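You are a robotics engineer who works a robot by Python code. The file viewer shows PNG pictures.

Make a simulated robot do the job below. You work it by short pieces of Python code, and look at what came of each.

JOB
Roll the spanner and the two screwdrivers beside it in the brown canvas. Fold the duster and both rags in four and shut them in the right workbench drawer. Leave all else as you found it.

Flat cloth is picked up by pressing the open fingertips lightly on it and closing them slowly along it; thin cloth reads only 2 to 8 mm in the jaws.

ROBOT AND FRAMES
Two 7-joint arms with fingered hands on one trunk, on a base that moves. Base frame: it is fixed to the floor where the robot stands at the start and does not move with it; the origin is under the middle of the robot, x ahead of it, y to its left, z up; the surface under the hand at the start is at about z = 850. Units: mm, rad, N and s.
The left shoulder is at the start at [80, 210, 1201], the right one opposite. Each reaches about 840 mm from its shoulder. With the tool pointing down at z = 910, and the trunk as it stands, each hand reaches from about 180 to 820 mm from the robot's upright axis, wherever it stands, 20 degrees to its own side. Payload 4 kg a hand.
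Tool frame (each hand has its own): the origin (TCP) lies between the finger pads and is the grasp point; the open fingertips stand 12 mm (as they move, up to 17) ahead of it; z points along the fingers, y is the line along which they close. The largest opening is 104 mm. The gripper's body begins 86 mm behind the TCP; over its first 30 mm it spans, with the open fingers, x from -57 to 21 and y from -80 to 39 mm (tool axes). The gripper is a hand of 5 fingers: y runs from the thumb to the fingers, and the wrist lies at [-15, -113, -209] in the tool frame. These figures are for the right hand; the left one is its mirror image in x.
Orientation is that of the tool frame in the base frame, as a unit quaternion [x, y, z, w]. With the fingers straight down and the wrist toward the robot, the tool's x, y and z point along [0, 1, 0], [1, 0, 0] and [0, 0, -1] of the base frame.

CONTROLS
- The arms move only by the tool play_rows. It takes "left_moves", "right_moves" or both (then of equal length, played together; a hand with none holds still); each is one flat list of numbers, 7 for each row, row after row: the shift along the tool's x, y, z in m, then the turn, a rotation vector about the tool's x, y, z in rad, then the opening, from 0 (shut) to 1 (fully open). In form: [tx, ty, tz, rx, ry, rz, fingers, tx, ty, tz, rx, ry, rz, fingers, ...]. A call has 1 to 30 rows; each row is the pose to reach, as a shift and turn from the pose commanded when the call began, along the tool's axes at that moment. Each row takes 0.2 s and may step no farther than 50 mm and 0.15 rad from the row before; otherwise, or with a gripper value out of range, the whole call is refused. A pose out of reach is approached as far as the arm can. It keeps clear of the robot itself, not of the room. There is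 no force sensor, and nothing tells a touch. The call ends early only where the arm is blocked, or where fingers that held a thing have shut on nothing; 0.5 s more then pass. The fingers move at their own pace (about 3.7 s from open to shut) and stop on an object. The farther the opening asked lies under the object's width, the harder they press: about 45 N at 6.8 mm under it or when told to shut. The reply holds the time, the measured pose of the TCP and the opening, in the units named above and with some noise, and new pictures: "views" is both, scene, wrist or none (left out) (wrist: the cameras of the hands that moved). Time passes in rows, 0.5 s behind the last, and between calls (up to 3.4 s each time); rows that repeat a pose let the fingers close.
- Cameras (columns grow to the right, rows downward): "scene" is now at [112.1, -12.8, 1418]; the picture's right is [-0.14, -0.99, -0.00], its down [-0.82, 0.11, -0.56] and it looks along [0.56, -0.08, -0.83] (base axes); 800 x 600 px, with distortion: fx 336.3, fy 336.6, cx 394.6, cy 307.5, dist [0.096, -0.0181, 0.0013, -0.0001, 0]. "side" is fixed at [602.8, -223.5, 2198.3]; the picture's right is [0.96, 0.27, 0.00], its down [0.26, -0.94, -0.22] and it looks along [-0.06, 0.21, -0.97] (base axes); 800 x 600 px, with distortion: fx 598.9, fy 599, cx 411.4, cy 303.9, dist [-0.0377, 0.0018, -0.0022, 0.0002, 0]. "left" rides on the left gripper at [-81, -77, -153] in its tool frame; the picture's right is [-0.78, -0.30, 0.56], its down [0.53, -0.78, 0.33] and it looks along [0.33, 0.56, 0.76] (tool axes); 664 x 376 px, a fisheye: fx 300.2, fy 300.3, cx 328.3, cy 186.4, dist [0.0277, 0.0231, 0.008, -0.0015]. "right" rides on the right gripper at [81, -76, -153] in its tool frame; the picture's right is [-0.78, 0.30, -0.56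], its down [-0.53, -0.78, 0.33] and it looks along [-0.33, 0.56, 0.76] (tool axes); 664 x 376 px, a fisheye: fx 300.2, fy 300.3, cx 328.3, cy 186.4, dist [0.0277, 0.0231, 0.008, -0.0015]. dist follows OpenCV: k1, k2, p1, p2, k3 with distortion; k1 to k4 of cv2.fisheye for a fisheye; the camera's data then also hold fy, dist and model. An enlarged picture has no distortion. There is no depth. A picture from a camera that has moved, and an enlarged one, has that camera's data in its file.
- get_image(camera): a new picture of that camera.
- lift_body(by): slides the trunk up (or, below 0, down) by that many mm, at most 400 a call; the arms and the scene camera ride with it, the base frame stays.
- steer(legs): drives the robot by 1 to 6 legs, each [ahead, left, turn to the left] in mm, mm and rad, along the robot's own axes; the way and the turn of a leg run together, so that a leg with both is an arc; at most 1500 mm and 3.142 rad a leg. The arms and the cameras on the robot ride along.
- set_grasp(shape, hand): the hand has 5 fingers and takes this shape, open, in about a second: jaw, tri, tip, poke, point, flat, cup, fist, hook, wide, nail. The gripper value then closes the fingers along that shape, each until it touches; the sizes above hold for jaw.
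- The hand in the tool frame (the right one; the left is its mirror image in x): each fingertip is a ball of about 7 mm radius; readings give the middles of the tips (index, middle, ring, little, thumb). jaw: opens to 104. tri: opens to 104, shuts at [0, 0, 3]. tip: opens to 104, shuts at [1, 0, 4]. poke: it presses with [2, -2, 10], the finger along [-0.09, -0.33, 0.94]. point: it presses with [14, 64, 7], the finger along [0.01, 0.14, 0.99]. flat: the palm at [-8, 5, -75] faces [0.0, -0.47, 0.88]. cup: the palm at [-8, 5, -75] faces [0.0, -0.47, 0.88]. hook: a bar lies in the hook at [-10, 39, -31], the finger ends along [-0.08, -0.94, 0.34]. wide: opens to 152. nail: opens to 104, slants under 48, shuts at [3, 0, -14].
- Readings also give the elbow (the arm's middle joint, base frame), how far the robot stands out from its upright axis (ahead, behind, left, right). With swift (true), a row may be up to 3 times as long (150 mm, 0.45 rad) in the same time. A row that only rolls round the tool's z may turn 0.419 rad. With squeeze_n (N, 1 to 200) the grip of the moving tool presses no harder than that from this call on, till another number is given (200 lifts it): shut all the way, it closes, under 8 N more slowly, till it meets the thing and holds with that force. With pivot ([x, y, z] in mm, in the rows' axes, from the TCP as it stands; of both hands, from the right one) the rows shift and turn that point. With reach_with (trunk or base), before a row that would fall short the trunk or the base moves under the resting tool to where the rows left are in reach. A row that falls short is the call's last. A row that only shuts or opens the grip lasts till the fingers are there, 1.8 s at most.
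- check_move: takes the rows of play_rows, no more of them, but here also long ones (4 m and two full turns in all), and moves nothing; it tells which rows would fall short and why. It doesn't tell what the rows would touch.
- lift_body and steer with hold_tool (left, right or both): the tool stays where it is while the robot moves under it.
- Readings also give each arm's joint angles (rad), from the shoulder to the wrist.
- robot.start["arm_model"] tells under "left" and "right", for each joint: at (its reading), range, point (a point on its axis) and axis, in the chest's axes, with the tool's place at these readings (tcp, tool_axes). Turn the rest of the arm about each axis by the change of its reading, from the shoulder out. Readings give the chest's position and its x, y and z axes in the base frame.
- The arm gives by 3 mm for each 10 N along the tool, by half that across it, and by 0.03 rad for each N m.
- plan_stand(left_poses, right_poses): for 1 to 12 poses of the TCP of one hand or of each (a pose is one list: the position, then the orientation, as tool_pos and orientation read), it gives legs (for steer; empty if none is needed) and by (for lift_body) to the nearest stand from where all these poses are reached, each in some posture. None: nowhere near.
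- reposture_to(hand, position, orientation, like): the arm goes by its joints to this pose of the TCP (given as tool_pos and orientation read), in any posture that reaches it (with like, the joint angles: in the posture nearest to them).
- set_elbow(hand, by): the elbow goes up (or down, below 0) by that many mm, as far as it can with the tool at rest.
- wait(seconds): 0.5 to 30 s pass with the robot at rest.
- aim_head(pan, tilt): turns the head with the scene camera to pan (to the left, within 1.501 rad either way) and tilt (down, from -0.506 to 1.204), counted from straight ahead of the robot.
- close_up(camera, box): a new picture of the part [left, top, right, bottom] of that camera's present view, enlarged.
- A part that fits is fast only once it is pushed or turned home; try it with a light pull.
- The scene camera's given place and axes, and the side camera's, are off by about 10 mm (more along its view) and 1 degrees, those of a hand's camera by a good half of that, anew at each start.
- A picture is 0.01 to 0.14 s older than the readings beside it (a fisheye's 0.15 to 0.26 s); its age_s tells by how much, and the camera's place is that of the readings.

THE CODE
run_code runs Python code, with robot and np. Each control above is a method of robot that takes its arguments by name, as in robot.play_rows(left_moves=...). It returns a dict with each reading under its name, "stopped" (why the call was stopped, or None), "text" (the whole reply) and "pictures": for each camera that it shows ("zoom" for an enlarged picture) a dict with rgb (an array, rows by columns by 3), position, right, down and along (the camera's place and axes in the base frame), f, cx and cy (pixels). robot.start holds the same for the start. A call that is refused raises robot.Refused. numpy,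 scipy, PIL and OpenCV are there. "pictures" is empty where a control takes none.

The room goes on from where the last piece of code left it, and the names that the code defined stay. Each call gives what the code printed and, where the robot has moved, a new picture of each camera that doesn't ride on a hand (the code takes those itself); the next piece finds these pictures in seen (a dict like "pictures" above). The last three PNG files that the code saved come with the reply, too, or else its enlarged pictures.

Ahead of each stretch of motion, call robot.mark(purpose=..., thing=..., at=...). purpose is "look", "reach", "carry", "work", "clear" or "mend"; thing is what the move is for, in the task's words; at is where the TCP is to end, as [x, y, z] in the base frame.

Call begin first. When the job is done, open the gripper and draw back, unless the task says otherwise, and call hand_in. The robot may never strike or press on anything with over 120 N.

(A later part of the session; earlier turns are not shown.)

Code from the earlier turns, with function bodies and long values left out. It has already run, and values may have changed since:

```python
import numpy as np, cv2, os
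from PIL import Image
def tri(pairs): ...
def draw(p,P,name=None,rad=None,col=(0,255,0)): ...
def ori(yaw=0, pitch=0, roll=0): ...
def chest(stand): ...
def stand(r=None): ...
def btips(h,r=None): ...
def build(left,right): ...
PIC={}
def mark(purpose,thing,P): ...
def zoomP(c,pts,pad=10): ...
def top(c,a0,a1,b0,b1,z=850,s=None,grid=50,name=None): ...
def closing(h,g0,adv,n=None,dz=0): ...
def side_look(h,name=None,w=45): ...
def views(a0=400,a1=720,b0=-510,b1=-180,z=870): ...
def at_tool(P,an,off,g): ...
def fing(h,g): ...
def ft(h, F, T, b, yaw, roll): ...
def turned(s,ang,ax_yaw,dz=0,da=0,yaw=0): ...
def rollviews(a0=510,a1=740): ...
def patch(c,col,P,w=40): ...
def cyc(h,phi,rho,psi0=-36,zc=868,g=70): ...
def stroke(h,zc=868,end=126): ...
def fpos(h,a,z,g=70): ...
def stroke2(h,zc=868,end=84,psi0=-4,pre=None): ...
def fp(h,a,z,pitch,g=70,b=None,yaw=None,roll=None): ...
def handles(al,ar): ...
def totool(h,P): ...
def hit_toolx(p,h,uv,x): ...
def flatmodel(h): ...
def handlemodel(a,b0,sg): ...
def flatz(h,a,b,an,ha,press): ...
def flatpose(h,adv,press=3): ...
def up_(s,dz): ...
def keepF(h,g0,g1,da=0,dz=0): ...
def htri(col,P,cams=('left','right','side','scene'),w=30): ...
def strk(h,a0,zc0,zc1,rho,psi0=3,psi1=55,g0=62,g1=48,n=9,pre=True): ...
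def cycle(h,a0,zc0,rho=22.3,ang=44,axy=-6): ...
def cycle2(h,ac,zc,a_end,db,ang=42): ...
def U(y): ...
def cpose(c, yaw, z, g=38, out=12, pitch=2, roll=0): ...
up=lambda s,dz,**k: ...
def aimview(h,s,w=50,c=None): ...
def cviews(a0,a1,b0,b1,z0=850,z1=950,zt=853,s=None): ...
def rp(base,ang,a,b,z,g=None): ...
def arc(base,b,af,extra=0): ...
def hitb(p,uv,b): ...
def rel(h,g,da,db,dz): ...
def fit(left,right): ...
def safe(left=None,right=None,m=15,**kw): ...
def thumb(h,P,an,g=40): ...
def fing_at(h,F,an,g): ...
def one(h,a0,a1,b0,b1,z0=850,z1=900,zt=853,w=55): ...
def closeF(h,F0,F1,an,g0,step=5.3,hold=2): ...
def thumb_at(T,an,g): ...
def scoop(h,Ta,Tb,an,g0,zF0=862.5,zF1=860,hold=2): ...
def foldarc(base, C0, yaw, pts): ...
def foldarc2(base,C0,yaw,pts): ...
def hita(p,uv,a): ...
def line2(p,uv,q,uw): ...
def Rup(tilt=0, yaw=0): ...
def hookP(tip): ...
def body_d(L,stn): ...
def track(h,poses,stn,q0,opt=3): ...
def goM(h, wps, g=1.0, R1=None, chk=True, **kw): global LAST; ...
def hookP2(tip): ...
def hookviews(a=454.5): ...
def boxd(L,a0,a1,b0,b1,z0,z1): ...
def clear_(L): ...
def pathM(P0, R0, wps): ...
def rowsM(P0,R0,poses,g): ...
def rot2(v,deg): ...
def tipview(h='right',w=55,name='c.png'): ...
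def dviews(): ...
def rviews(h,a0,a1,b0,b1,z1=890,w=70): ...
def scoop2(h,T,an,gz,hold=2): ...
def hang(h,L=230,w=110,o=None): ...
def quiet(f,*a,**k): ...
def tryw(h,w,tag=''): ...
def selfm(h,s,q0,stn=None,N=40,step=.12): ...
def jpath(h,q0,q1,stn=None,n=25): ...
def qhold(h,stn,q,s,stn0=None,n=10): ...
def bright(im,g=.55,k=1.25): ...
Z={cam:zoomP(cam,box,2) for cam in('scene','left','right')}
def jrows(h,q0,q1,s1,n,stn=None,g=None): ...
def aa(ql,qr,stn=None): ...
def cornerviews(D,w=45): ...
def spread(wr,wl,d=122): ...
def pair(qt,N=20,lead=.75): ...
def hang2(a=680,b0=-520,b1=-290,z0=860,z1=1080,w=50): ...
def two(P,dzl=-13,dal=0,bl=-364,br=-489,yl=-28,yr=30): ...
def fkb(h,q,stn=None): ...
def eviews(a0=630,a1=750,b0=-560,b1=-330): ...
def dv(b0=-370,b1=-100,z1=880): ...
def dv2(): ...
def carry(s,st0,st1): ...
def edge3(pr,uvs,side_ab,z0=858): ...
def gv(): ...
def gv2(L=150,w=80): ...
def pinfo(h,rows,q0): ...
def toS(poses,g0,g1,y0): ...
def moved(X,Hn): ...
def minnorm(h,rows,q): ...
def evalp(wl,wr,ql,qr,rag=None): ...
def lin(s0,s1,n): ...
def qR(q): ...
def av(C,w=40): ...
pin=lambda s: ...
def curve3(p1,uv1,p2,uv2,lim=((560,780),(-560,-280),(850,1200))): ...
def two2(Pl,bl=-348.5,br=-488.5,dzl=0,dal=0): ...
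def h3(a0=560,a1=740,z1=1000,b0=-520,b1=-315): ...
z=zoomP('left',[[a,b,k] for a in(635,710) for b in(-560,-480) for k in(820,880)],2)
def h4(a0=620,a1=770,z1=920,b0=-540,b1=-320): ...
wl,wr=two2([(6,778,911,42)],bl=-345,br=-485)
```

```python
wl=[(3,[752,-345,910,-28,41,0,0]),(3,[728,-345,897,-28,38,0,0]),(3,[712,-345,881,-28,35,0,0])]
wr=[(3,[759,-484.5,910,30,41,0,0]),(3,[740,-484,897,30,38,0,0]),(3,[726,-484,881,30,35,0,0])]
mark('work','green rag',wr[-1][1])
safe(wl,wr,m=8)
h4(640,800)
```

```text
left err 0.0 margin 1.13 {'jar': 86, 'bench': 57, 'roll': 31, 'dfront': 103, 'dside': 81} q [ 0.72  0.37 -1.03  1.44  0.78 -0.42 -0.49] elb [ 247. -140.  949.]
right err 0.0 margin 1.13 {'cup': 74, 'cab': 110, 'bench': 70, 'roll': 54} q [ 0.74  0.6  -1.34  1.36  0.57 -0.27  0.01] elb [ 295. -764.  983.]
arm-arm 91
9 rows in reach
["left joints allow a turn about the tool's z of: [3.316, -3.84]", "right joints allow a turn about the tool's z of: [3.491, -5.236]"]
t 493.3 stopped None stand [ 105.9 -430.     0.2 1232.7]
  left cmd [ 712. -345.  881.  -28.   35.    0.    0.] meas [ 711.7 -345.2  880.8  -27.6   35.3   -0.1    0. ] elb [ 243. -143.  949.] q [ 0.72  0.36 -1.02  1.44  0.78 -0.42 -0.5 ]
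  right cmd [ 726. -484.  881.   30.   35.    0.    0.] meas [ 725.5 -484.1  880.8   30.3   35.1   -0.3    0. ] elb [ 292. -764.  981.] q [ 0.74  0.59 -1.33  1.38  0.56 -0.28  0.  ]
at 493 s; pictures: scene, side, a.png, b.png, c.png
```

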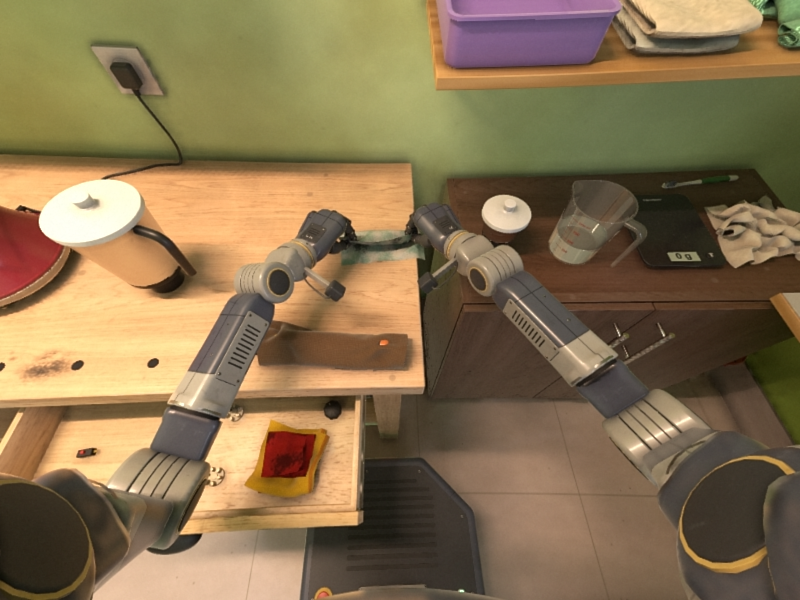

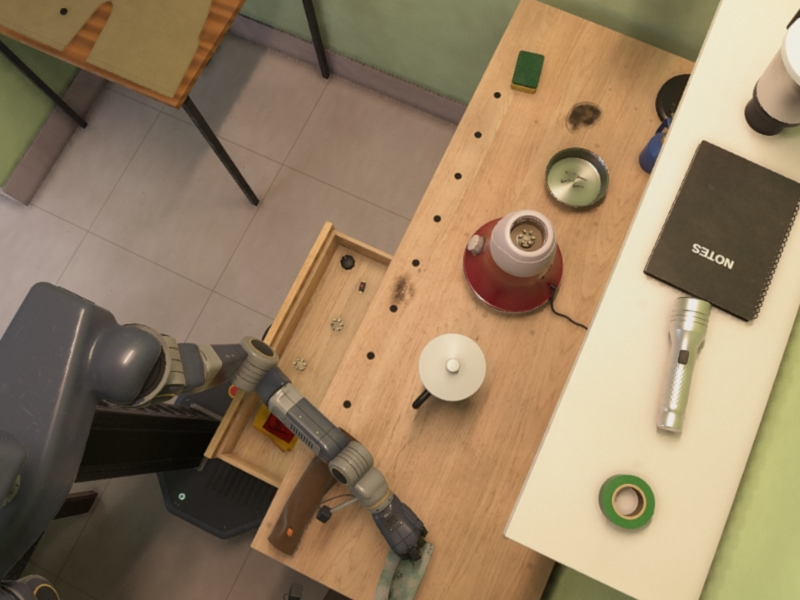

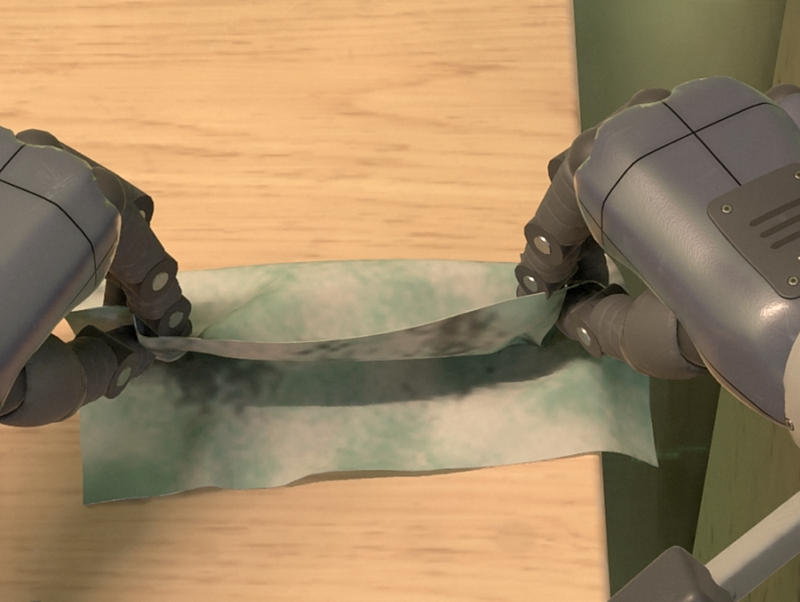

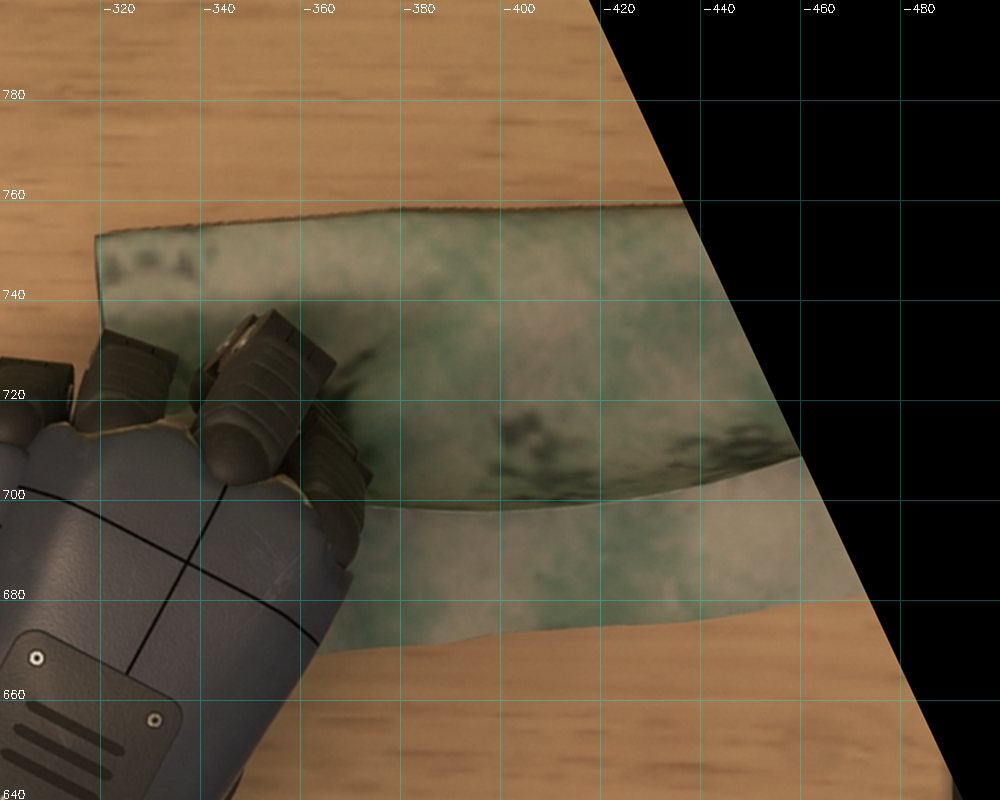

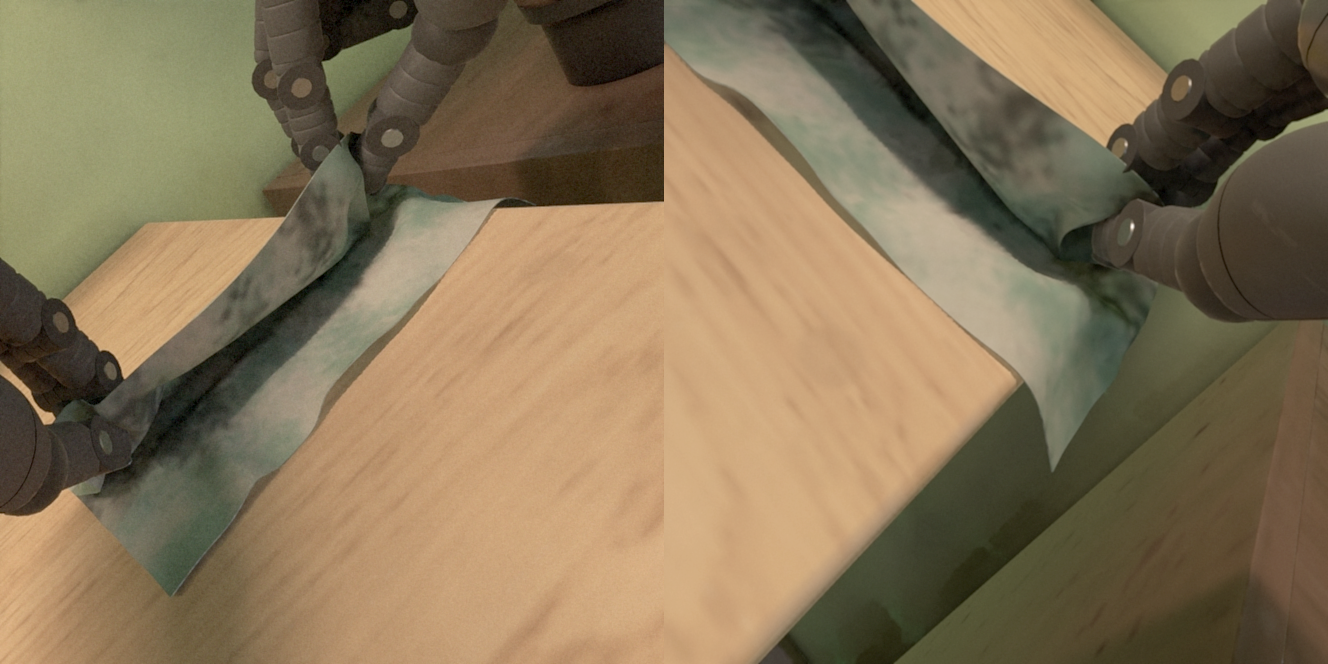

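```python
wl=[(2,[708,-345,879,-28,35,0,0]),(4,[699,-345,880,-28,35,0,17]),(3,[674,-345,883,-28,34,0,18]),(3,[650,-340,915,-28,34,0,18])]
wr=[(2,[724,-484,879,30,35,0,0]),(4,[715,-484,880,30,35,0,17]),(3,[690,-486,883,30,34,0,18]),(3,[668,-496,915,33,34,0,22])]
mark('clear','green rag',wr[-1][1])
safe(wl,wr,m=8)
h4(640,800)
```

```text
left err 0.0 margin 0.82 {'jar': 109, 'bench': 55, 'roll': 30, 'dfront': 87, 'dside': 79} q [ 0.91  0.13 -1.03  1.75  0.66 -0.67 -0.56] elb [ 187. -186.  934.]
right err 0.0 margin 0.83 {'cup': 88, 'cab': 109, 'bench': 68, 'roll': 51} q [ 1.03  0.57 -1.53  1.65  0.64 -0.42 -0.07] elb [ 251. -787.  981.]
arm-arm 92
12 rows in reach
["left joints allow a turn about the tool's z of: [4.887, -2.618]", "right joints allow a turn about the tool's z of: [3.142, -0.349]"]
t 496.3 stopped None stand [ 105.6 -430.2    0.2 1232.7]
  left cmd [ 650. -340.  915.  -28.   34.    0.   18.] meas [ 650.4 -340.2  914.7  -27.6   34.1   -0.3   17.3] elb [ 184. -189.  934.] q [ 0.89  0.12 -1.01  1.75  0.66 -0.67 -0.57]
  right cmd [ 668. -496.  915.   33.   34.    0.   22.] meas [ 668.3 -496.1  915.1   32.9   33.9    0.4   21.1] elb [ 250. -787.  979.] q [ 1.04  0.56 -1.52  1.66  0.65 -0.44 -0.08]
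at 496 s; pictures: scene, side, a.png, b.png, c.png
```

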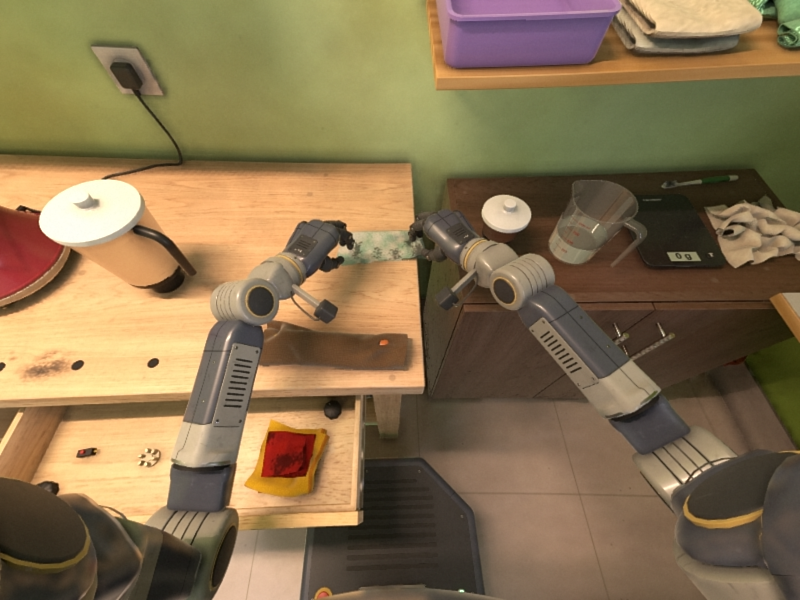

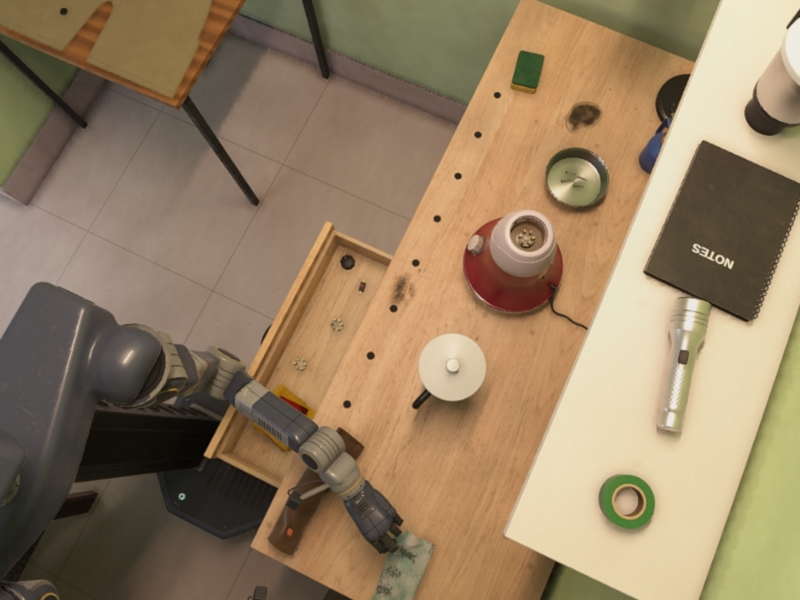

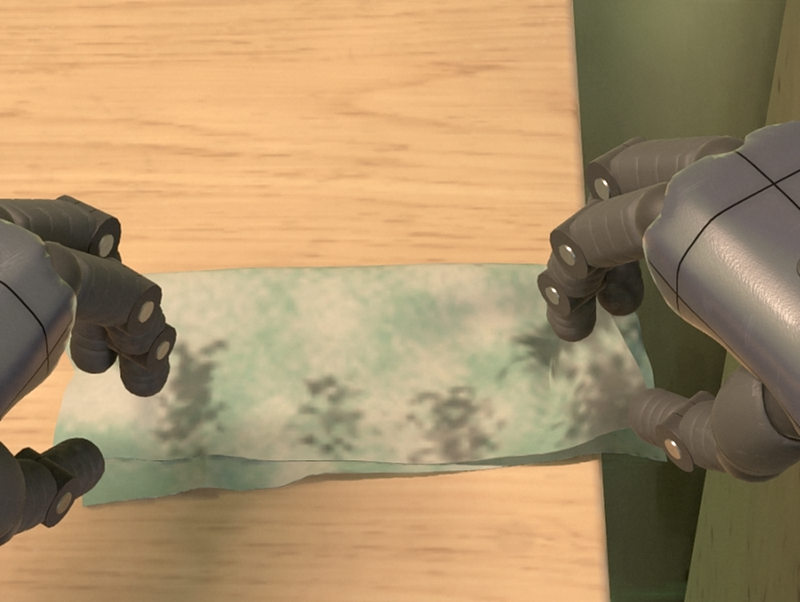

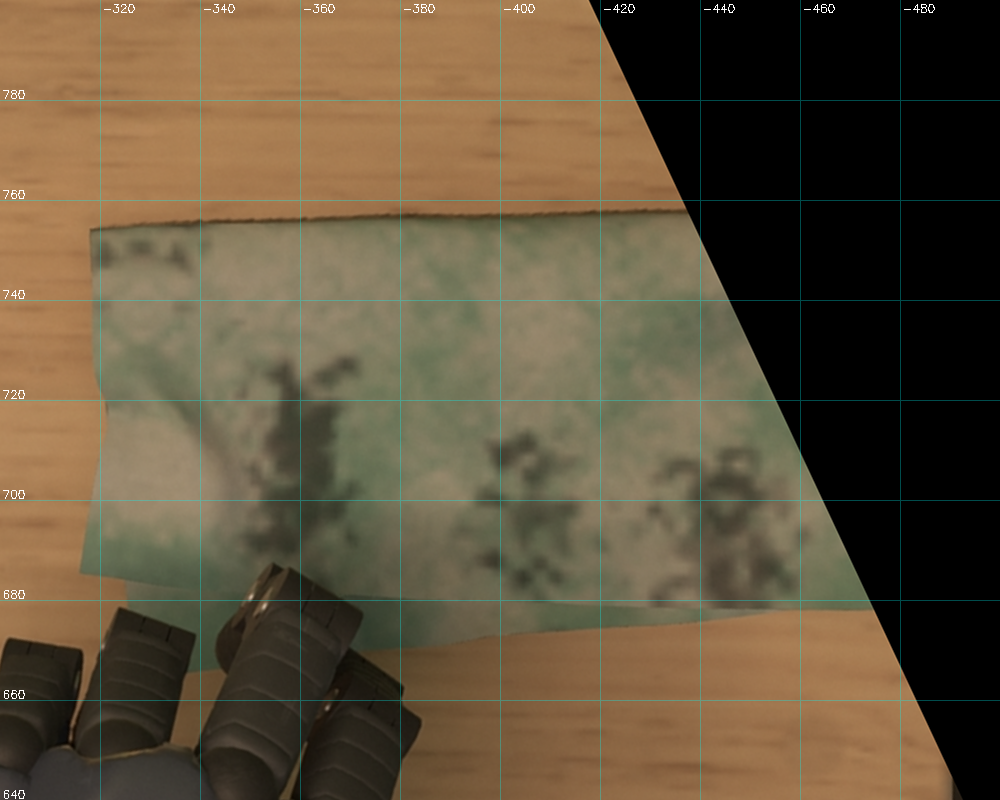

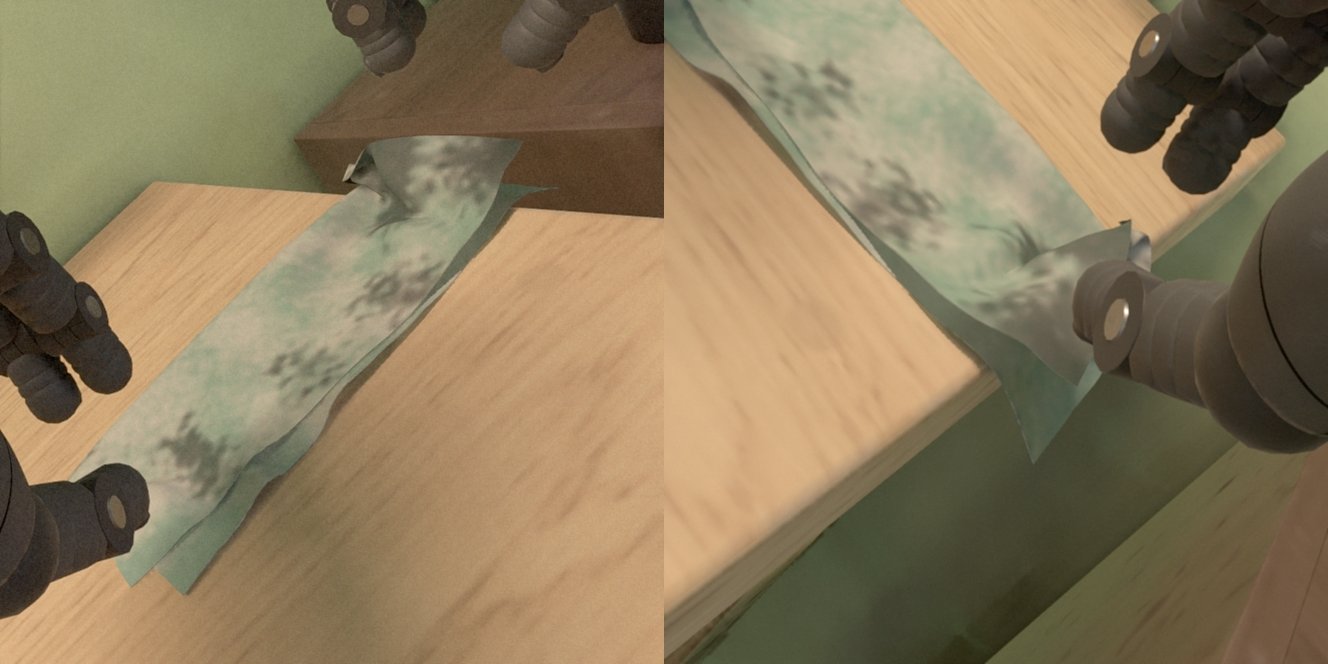

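```python
L,R,S=Z['left'],Z['right'],Z['scene']
for n,u,v in [('C',(522,141),(414,385)),('D',(558,188),(369,462)),('spine end',(343,180),(458,221))]:
    print(n,tri([(L,u),(R,v)]))
box=[[a,b,k] for a in(670,775) for b in(-520,-465) for k in(842,885)]
for cam,n in zip(('left','right','scene'),'abc'):
    z=zoomP(cam,box,2);Z[cam+'2']=z;Image.fromarray(bright(z['rgb'],.6,1.15)).save(n+'.png')
```

```text
C (array([ 688.2, -509.8,  860.9]), [0.1, 0.1])
D (array([ 691.2, -515.3,  834.9]), [0.4, 0.4])
spine end (array([ 754.4, -484. ,  864.2]), [0.3, 0.3])
at 496 s; pictures: a.png, b.png, c.png
```

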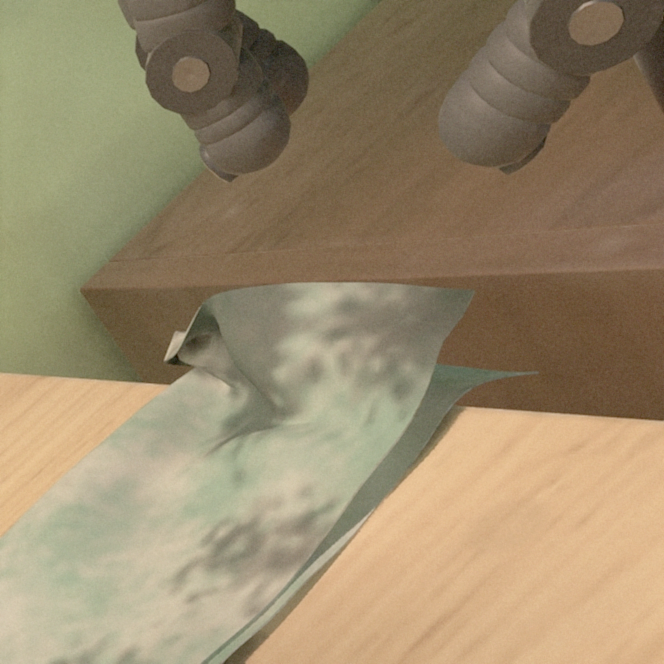

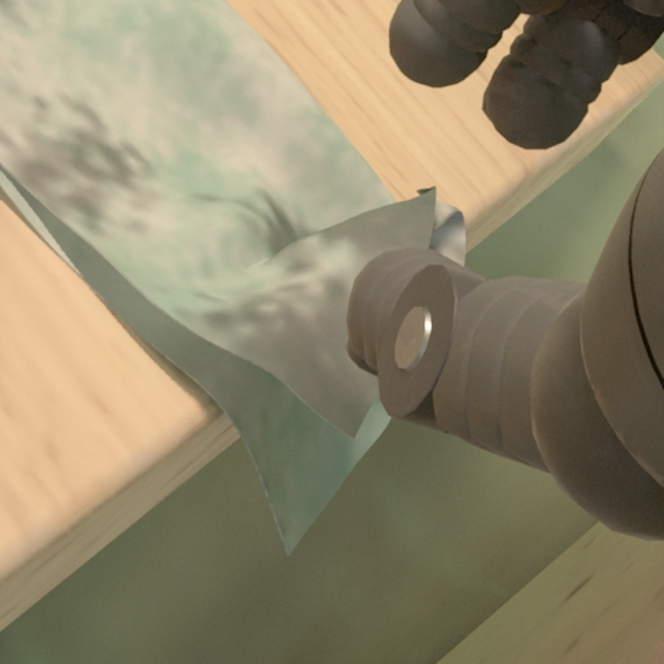

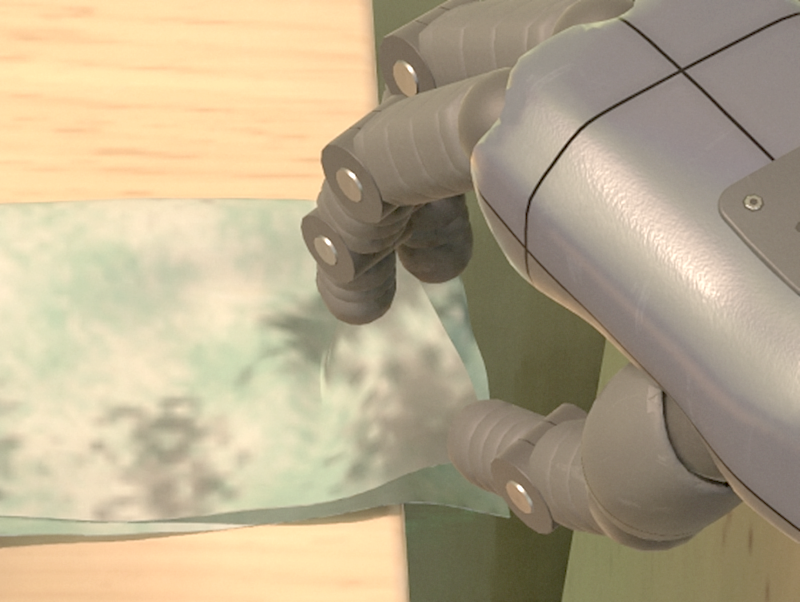

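```python
st=stand();c,Rc=chest(st)
for yaw in(62,68,74):
    an=(yaw,33,0)
    p1=thumb_at([706,-545,868],an,52);p2=thumb_at([711,-530,826],an,60);p3=thumb_at([717,-501,826],an,60)
    tryw('right',[(6,p1),(3,p2),(3,p3)],yaw)
wl=[(3,[610,-300,965,-27,36,0,20]),(6,[505,-170,1060,-25,40,0,22])]
tryw('left',wl)
```

```text
62 True 16 right err 0.0 margin 0.05 {'cup': 16, 'jug': 92, 'cab': 66, 'bench': 39, 'roll': 96, 'dside': 119} q [ 0.34  1.35 -2.48  0.8   0.93  0.76  0.78] elb [ 459. -749. 1183.] 
68 True 6 right err 0.0 margin 0.05 {'cup': 6, 'jug': 78, 'cab': 66, 'bench': 39, 'roll': 97, 'dside': 116} q [ 0.31  1.32 -2.49  0.68  0.8   0.88  0.88] elb [ 461. -739. 1174.] 
74 True -2 right err 0.0 margin 0.05 {'cup': -2, 'jug': 65, 'cab': 65, 'bench': 39, 'roll': 97, 'dside': 114} q [ 0.26  1.28 -2.49  0.53  0.7   1.03  0.97] elb [ 463. -725. 1163.] 
 True 66 left err 0.0 margin 0.3 {'jar': 91, 'bench': 104, 'roll': 66, 'dfront': 87} q [ 1.4   0.04 -0.53  2.26  1.24 -1.52 -0.8 ] elb [ 173. -221.  932.]
at 496 s; pictures: scene, side
```

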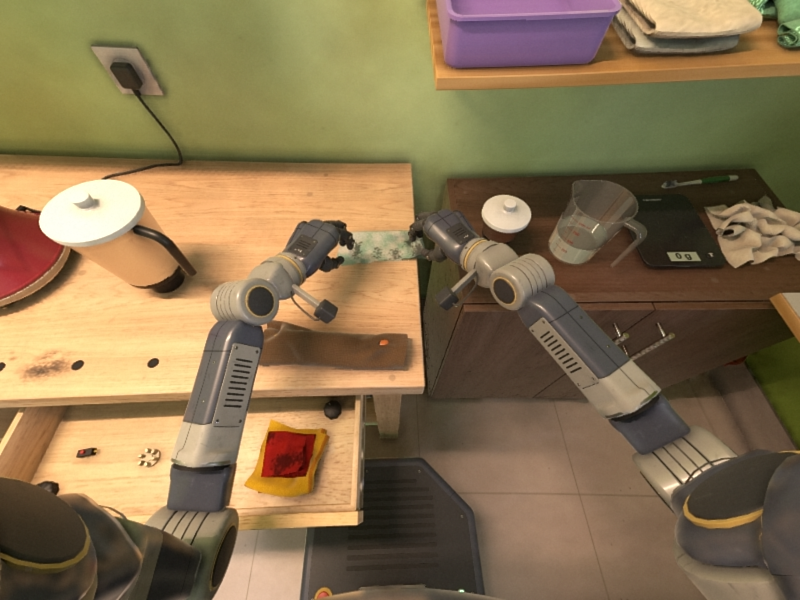

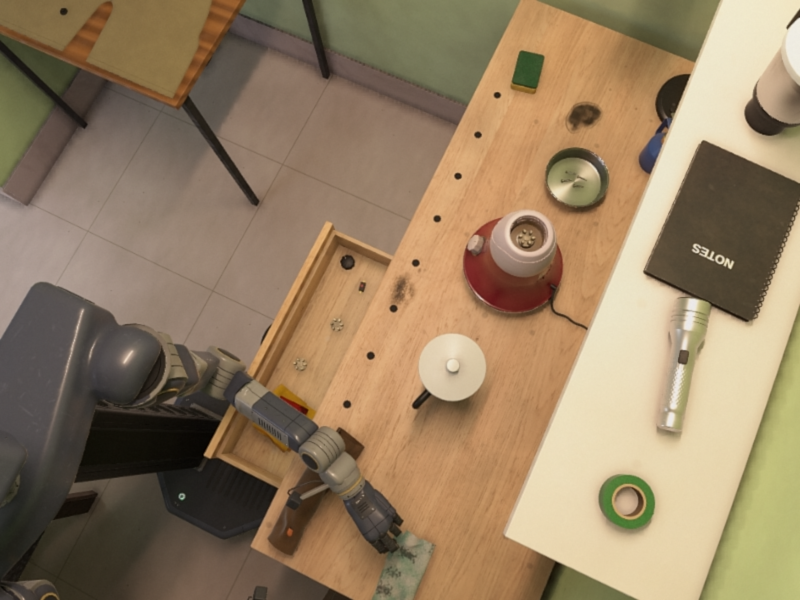

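```python
for cam,n in zip(('left','scene','right'),'abc'):
    try:
        z=zoomP(cam,[[766+i,-688+j,k] for i in(-65,65) for j in(-65,65) for k in(790,925)],2);Z[cam+'3']=z;z=dict(z);z['rgb']=bright(z['rgb'],.7,1.1)
        draw(z,[[766+r*np.cos(t),-688+r*np.sin(t),zz] for r,zz in((35,793),(54,895),(5,912)) for t in np.linspace(0,6.28,24)],n+'.png')
    except Exception as e: print(cam,e)
for yaw in(62,70):
  for pt,g in((28,70),(23,86),(18,100)):
    an=(yaw,pt,0)
    p1=thumb_at([680,-545,868],an,g-15);p2=thumb_at([696,-536,830],an,g);p3=thumb_at([717,-501,829],an,g)
    tryw('right',[(6,p1),(3,p2),(3,p3)],(yaw,pt))
```

```text
(62, 28) True 32 right err 0.0 margin 0.73 {'cup': 32, 'jug': 112, 'cab': 69, 'bench': 43, 'roll': 97, 'dside': 117} q [ 0.49  0.92 -1.32  0.83  2.13 -0.71 -1.47] elb [ 384. -766. 1049.] 
(62, 23) True 40 right err 0.0 margin 0.78 {'cup': 40, 'cab': 76, 'bench': 43, 'roll': 97, 'dside': 112} q [ 0.44  0.99 -1.39  0.82  2.08 -0.68 -1.33] elb [ 402. -763. 1067.] 
(62, 18) True 42 right err 0.0 margin 0.76 {'cup': 50, 'cab': 81, 'bench': 42, 'roll': 98, 'dside': 106} q [ 0.38  1.05 -1.42  0.79  2.   -0.67 -1.19] elb [ 417. -753. 1082.] 
(70, 28) True 22 right err 0.0 margin 0.65 {'cup': 22, 'jug': 95, 'cab': 69, 'bench': 43, 'roll': 97, 'dside': 112} q [ 0.41  0.96 -1.27  0.68  2.2  -0.89 -1.6 ] elb [ 400. -752. 1058.] 
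(70, 23) True 33 right err 0.0 margin 0.66 {'cup': 33, 'jug': 115, 'cab': 76, 'bench': 43, 'roll': 97, 'dside': 106} q [ 0.38  1.02 -1.34  0.69  2.16 -0.85 -1.49] elb [ 413. -749. 1073.] 
(70, 18) True 42 right err 0.0 margin 0.64 {'cup': 45, 'cab': 82, 'bench': 42, 'roll': 98, 'dside': 99} q [ 0.33  1.07 -1.39  0.68  2.11 -0.83 -1.38] elb [ 426. -740. 1087.]
at 496 s; pictures: scene, side, a.png, b.png, c.png
```

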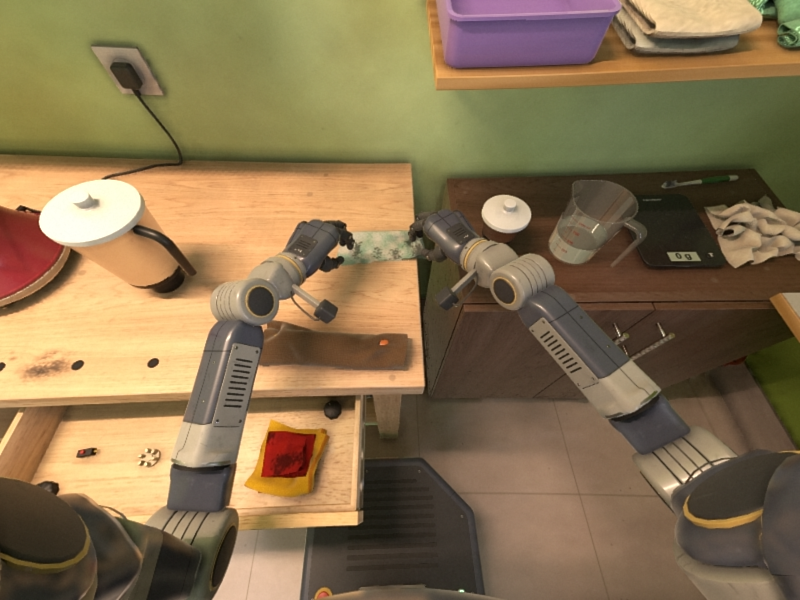

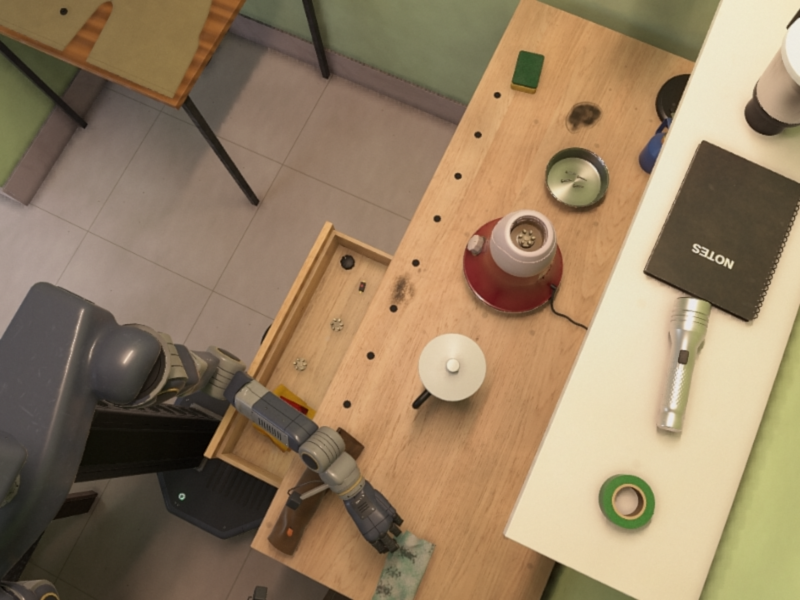

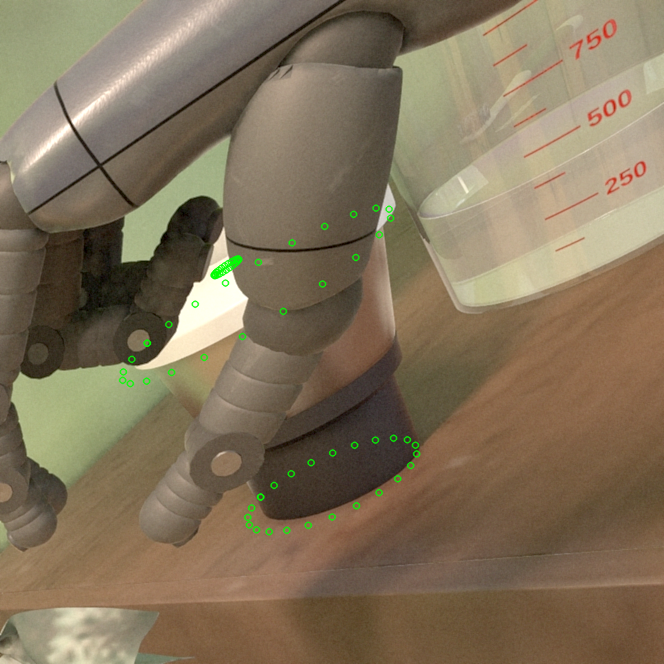

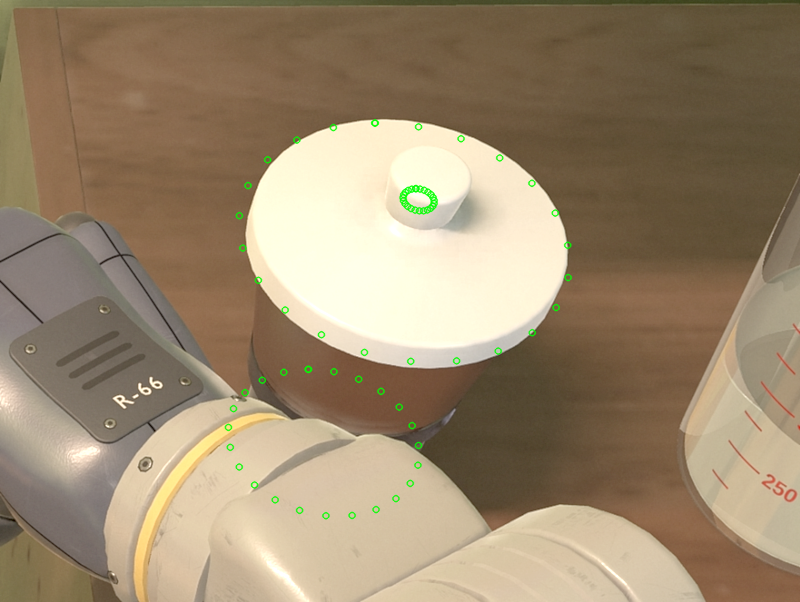

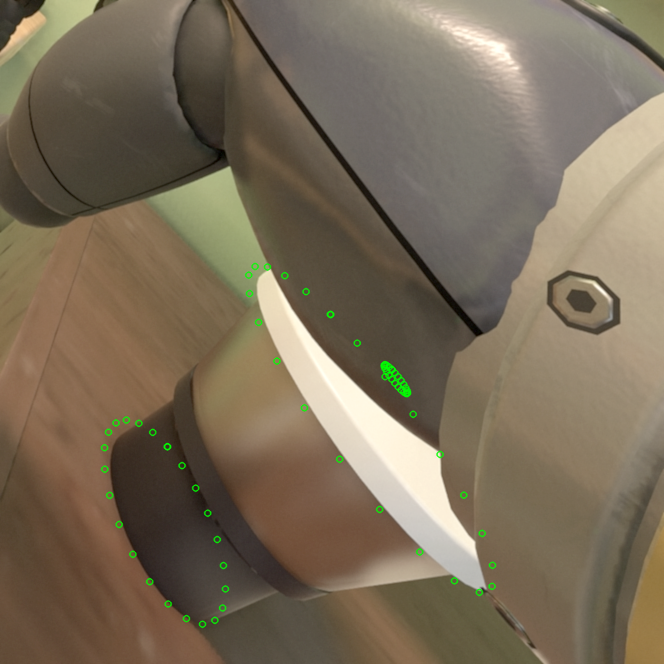

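```python
an=(68,25,0)
p1=thumb_at([680,-542,869],an,59);p2=thumb_at([697,-535,830],an,80)
wr=[(7,p1),(4,p2)]
wl=[(4,[605,-295,970,-27,36,0,20]),(7,[505,-170,1060,-25,40,0,22])]
l,r=fit(wl,wr);C,n=build(l,r)
for s in C['right']:
    Rr=ori(*s[3:6]);print((s[:3]+Rr@[0,-s[6]/2-7.5,2.6]).round(),(s[:3]+Rr@[0,s[6]/2+7.3,3.8]).round(),round(s[6]))
mark('reach','green rag',p2)
safe(wl,wr,m=20)
def ev():
    box=[[a,b,k] for a in(670,775) for b in(-545,-430) for k in(820,885)]
    for cam,n in zip(('left','right','scene'),'abc'):
        z=zoomP(cam,box,2);Z[cam]=z;Image.fromarray(bright(z['rgb'],.6,1.15)).save(n+'.png')
ev();print(btips('right').round())
```

```text
[ 657. -507.  899.] [ 686. -486.  921.] 27
[ 659. -513.  895.] [ 689. -485.  919.] 33
[ 662. -520.  891.] [ 692. -485.  916.] 38
[ 666. -527.  886.] [ 695. -484.  912.] 43
[ 671. -533.  881.] [ 698. -483.  908.] 48
[ 676. -539.  875.] [ 701. -481.  904.] 54
[ 680. -542.  869.] [ 705. -480.  899.] 59
[ 685. -542.  860.] [ 712. -475.  892.] 64
[ 690. -539.  847.] [ 719. -467.  882.] 70
[ 695. -536.  836.] [ 726. -460.  873.] 75
[ 697. -535.  830.] [ 729. -455.  869.] 80
left err 0.0 margin 0.3 {'jar': 91, 'bench': 102, 'roll': 64, 'dfront': 87} q [ 1.4   0.04 -0.53  2.26  1.24 -1.52 -0.8 ] elb [ 173. -221.  932.]
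right err 0.0 margin 0.74 {'cup': 30, 'jug': 111, 'cab': 76, 'bench': 46, 'roll': 97} q [ 0.56  0.96 -1.37  0.85  2.13 -0.84 -1.48] elb [ 381. -784. 1059.]
arm-arm 117
11 rows in reach
["left joints allow a turn about the tool's z of: [3.665, -0.698]", "right joints allow a turn about the tool's z of: [0.524, -0.698]"]
t 499.3 stopped None stand [ 105.7 -430.     0.2 1232.2]
  left cmd [ 505. -170. 1060.  -25.   40.    0.   22.] meas [ 504.4 -170.1 1059.8  -25.    39.8    0.4   21.6] elb [ 171. -222.  932.] q [ 1.35  0.04 -0.48  2.27  1.24 -1.53 -0.8 ]
  right cmd [ 712.7 -496.1  852.4   68.    25.     0.    80. ] meas [ 712.9 -496.5  852.1   67.7   25.1    0.2   81.8] elb [ 378. -786. 1055.] q [ 0.57  0.95 -1.36  0.87  2.09 -0.84 -1.46]
[[ 721. -453.  869.]
 [ 738. -458.  869.]
 [ 724. -533.  899.]
 [ 734. -542.  905.]
 [ 696. -536.  828.]]
at 499 s; pictures: scene, side, a.png, b.png, c.png
```

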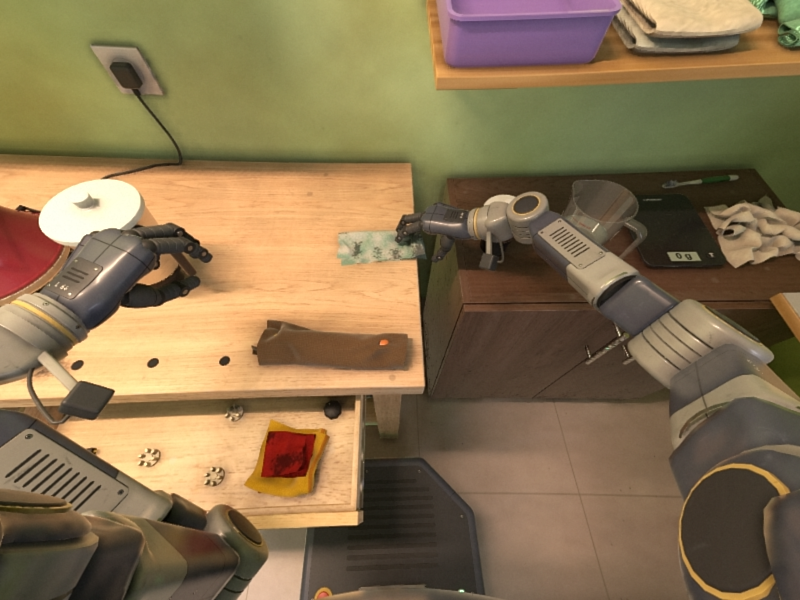

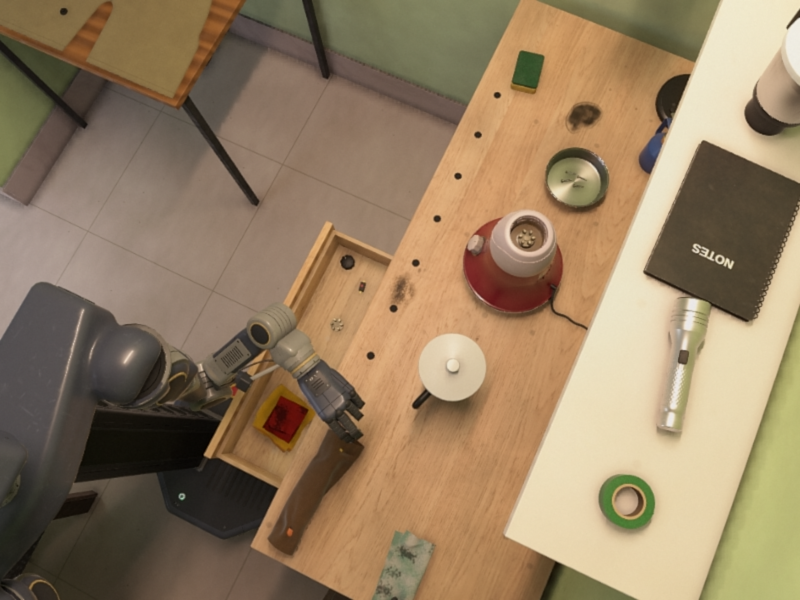

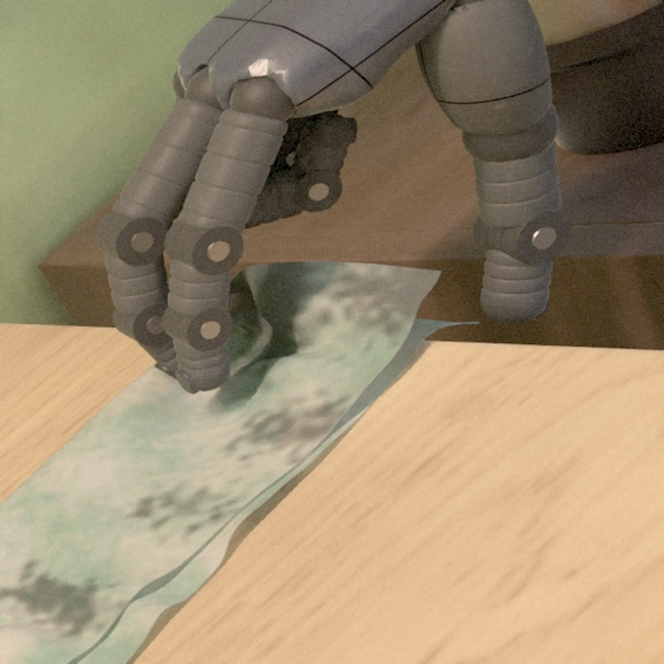

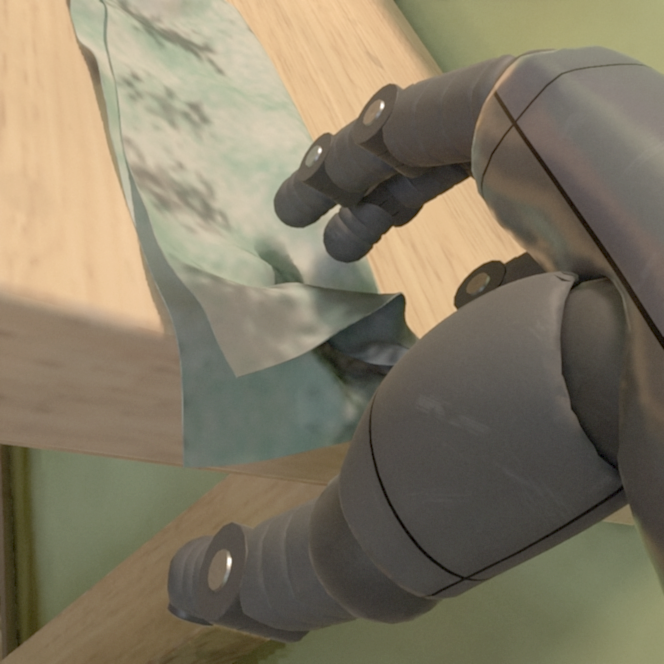

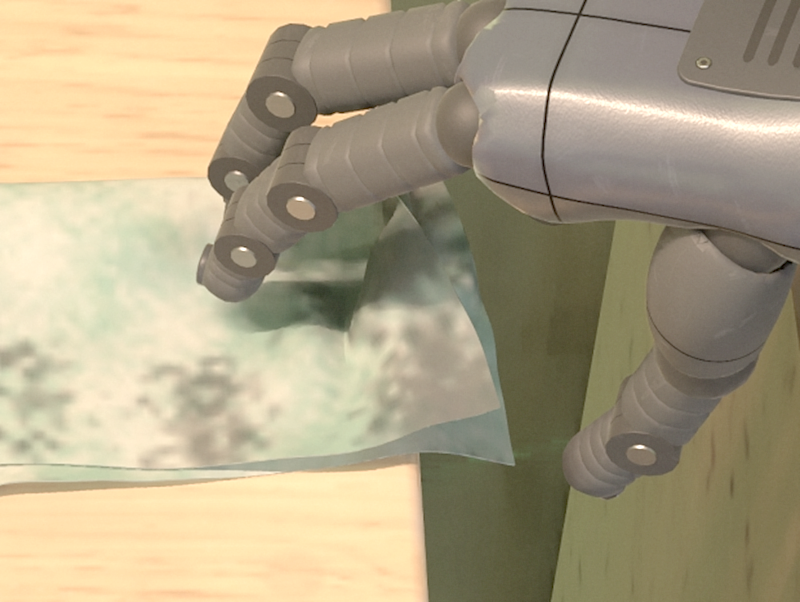

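```python
R,S,L=Z['right'],Z['scene'],Z['left']
print('D',tri([(R,(185,466)),(S,(514,465)),(L,(478,323))]));print('C',tri([(R,(237,376)),(S,(500,408)),(L,(441,271))]));print('sp',tri([(R,(400,293)),(S,(402,198))]))
lim=((660,790),(-540,-440),(810,900))
_=curve3(R,[(220,463),(260,458),(300,451),(345,440)],S,[(514,465),(507,410),(497,360),(483,305),(470,260),(455,215),(445,185)],lim)
_=curve3(R,[(270,365),(300,352),(330,337),(360,318),(380,305)],S,[(500,408),(487,360),(470,310),(440,260),(402,198)],lim)
```

```text
D (array([ 691.2, -515.7,  834.1]), [0.5, 0.4, 0.1])
C (array([ 687.3, -510.1,  859.3]), [0.4, 0.4, 0.0])
sp (array([ 730.7, -489.5,  878. ]), [0.2, 0.2])
(220, 463) [ 700. -515.  836.] 0.4
(260, 458) [ 710. -514.  838.] 0.7
(300, 451) [ 722. -512.  841.] 0.8
(345, 440) [ 735. -509.  844.] 0.6
(270, 365) [ 695. -508.  862.] 0.8
(300, 352) [ 701. -506.  866.] 0.2
(330, 337) [ 707. -503.  870.] 0.5
(360, 318) [ 716. -498.  874.] 0.5
(380, 305) [ 723. -494.  876.] 0.6
at 499 s; pictures: none, as the robot has not moved
```

```python
def sc(T,g,zF):
    R_=ori(*an);ge=max(g,4);d=R_@(np.array([-1,ge/2+7.3,3.8])-np.array([0,-ge/2-7.5,2.6]))
    return at_tool([T[0],T[1],zF-d[2]],an,[0,-ge/2-7.5,2.6],g)
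rows=[sc((702,-526),80,868.5),sc((707,-514),80,868.3),sc((711,-504),78,868)]+[sc((712.5,-501),g,868) for g in np.arange(72.7,22,-5.3)]+[sc((712.8,-500),19.7,868),sc((713,-498.5),15,868)]
mark('reach','green rag',rows[-1])
safe(right=np.array(rows),m=20)
ev();print(btips('right').round())
```

```text
left err 0 margin 0.29 {'jar': 95, 'dfront': 86} q [ 1.35  0.04 -0.48  2.27  1.24 -1.53 -0.8 ] elb [ 173. -222.  932.]
right err 0.0 margin 0.74 {'cup': 32, 'jug': 116, 'cab': 83, 'bench': 44, 'roll': 111, 'dside': 110} q [ 0.54  0.98 -1.35  0.87  2.1  -0.84 -1.43] elb [ 386. -781. 1063.]
arm-arm 310
15 rows in reach
["right joints allow a turn about the tool's z of: [0.524, -0.698]"]
t 502.8 stopped None stand [ 105.7 -429.9    0.2 1232.3]
  left cmd [ 505. -170. 1060.  -25.   40.    0.   22.] meas [ 504.6 -170.3 1059.7  -25.    39.8    0.4   21.6] elb [ 171. -222.  932.] q [ 1.35  0.04 -0.48  2.27  1.24 -1.53 -0.8 ]
  right cmd [ 717.7 -486.9  865.2   68.    25.     0.    15. ] meas [ 717.3 -487.1  864.6   67.8   25.1    0.1   26.7] elb [ 385. -785. 1063.] q [ 0.56  0.98 -1.37  0.89  2.1  -0.83 -1.42]
[[ 716. -467.  869.]
 [ 732. -473.  870.]
 [ 728. -526.  918.]
 [ 739. -534.  923.]
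 [ 710. -501.  855.]]
at 503 s; pictures: scene, side, a.png, b.png, c.png
```

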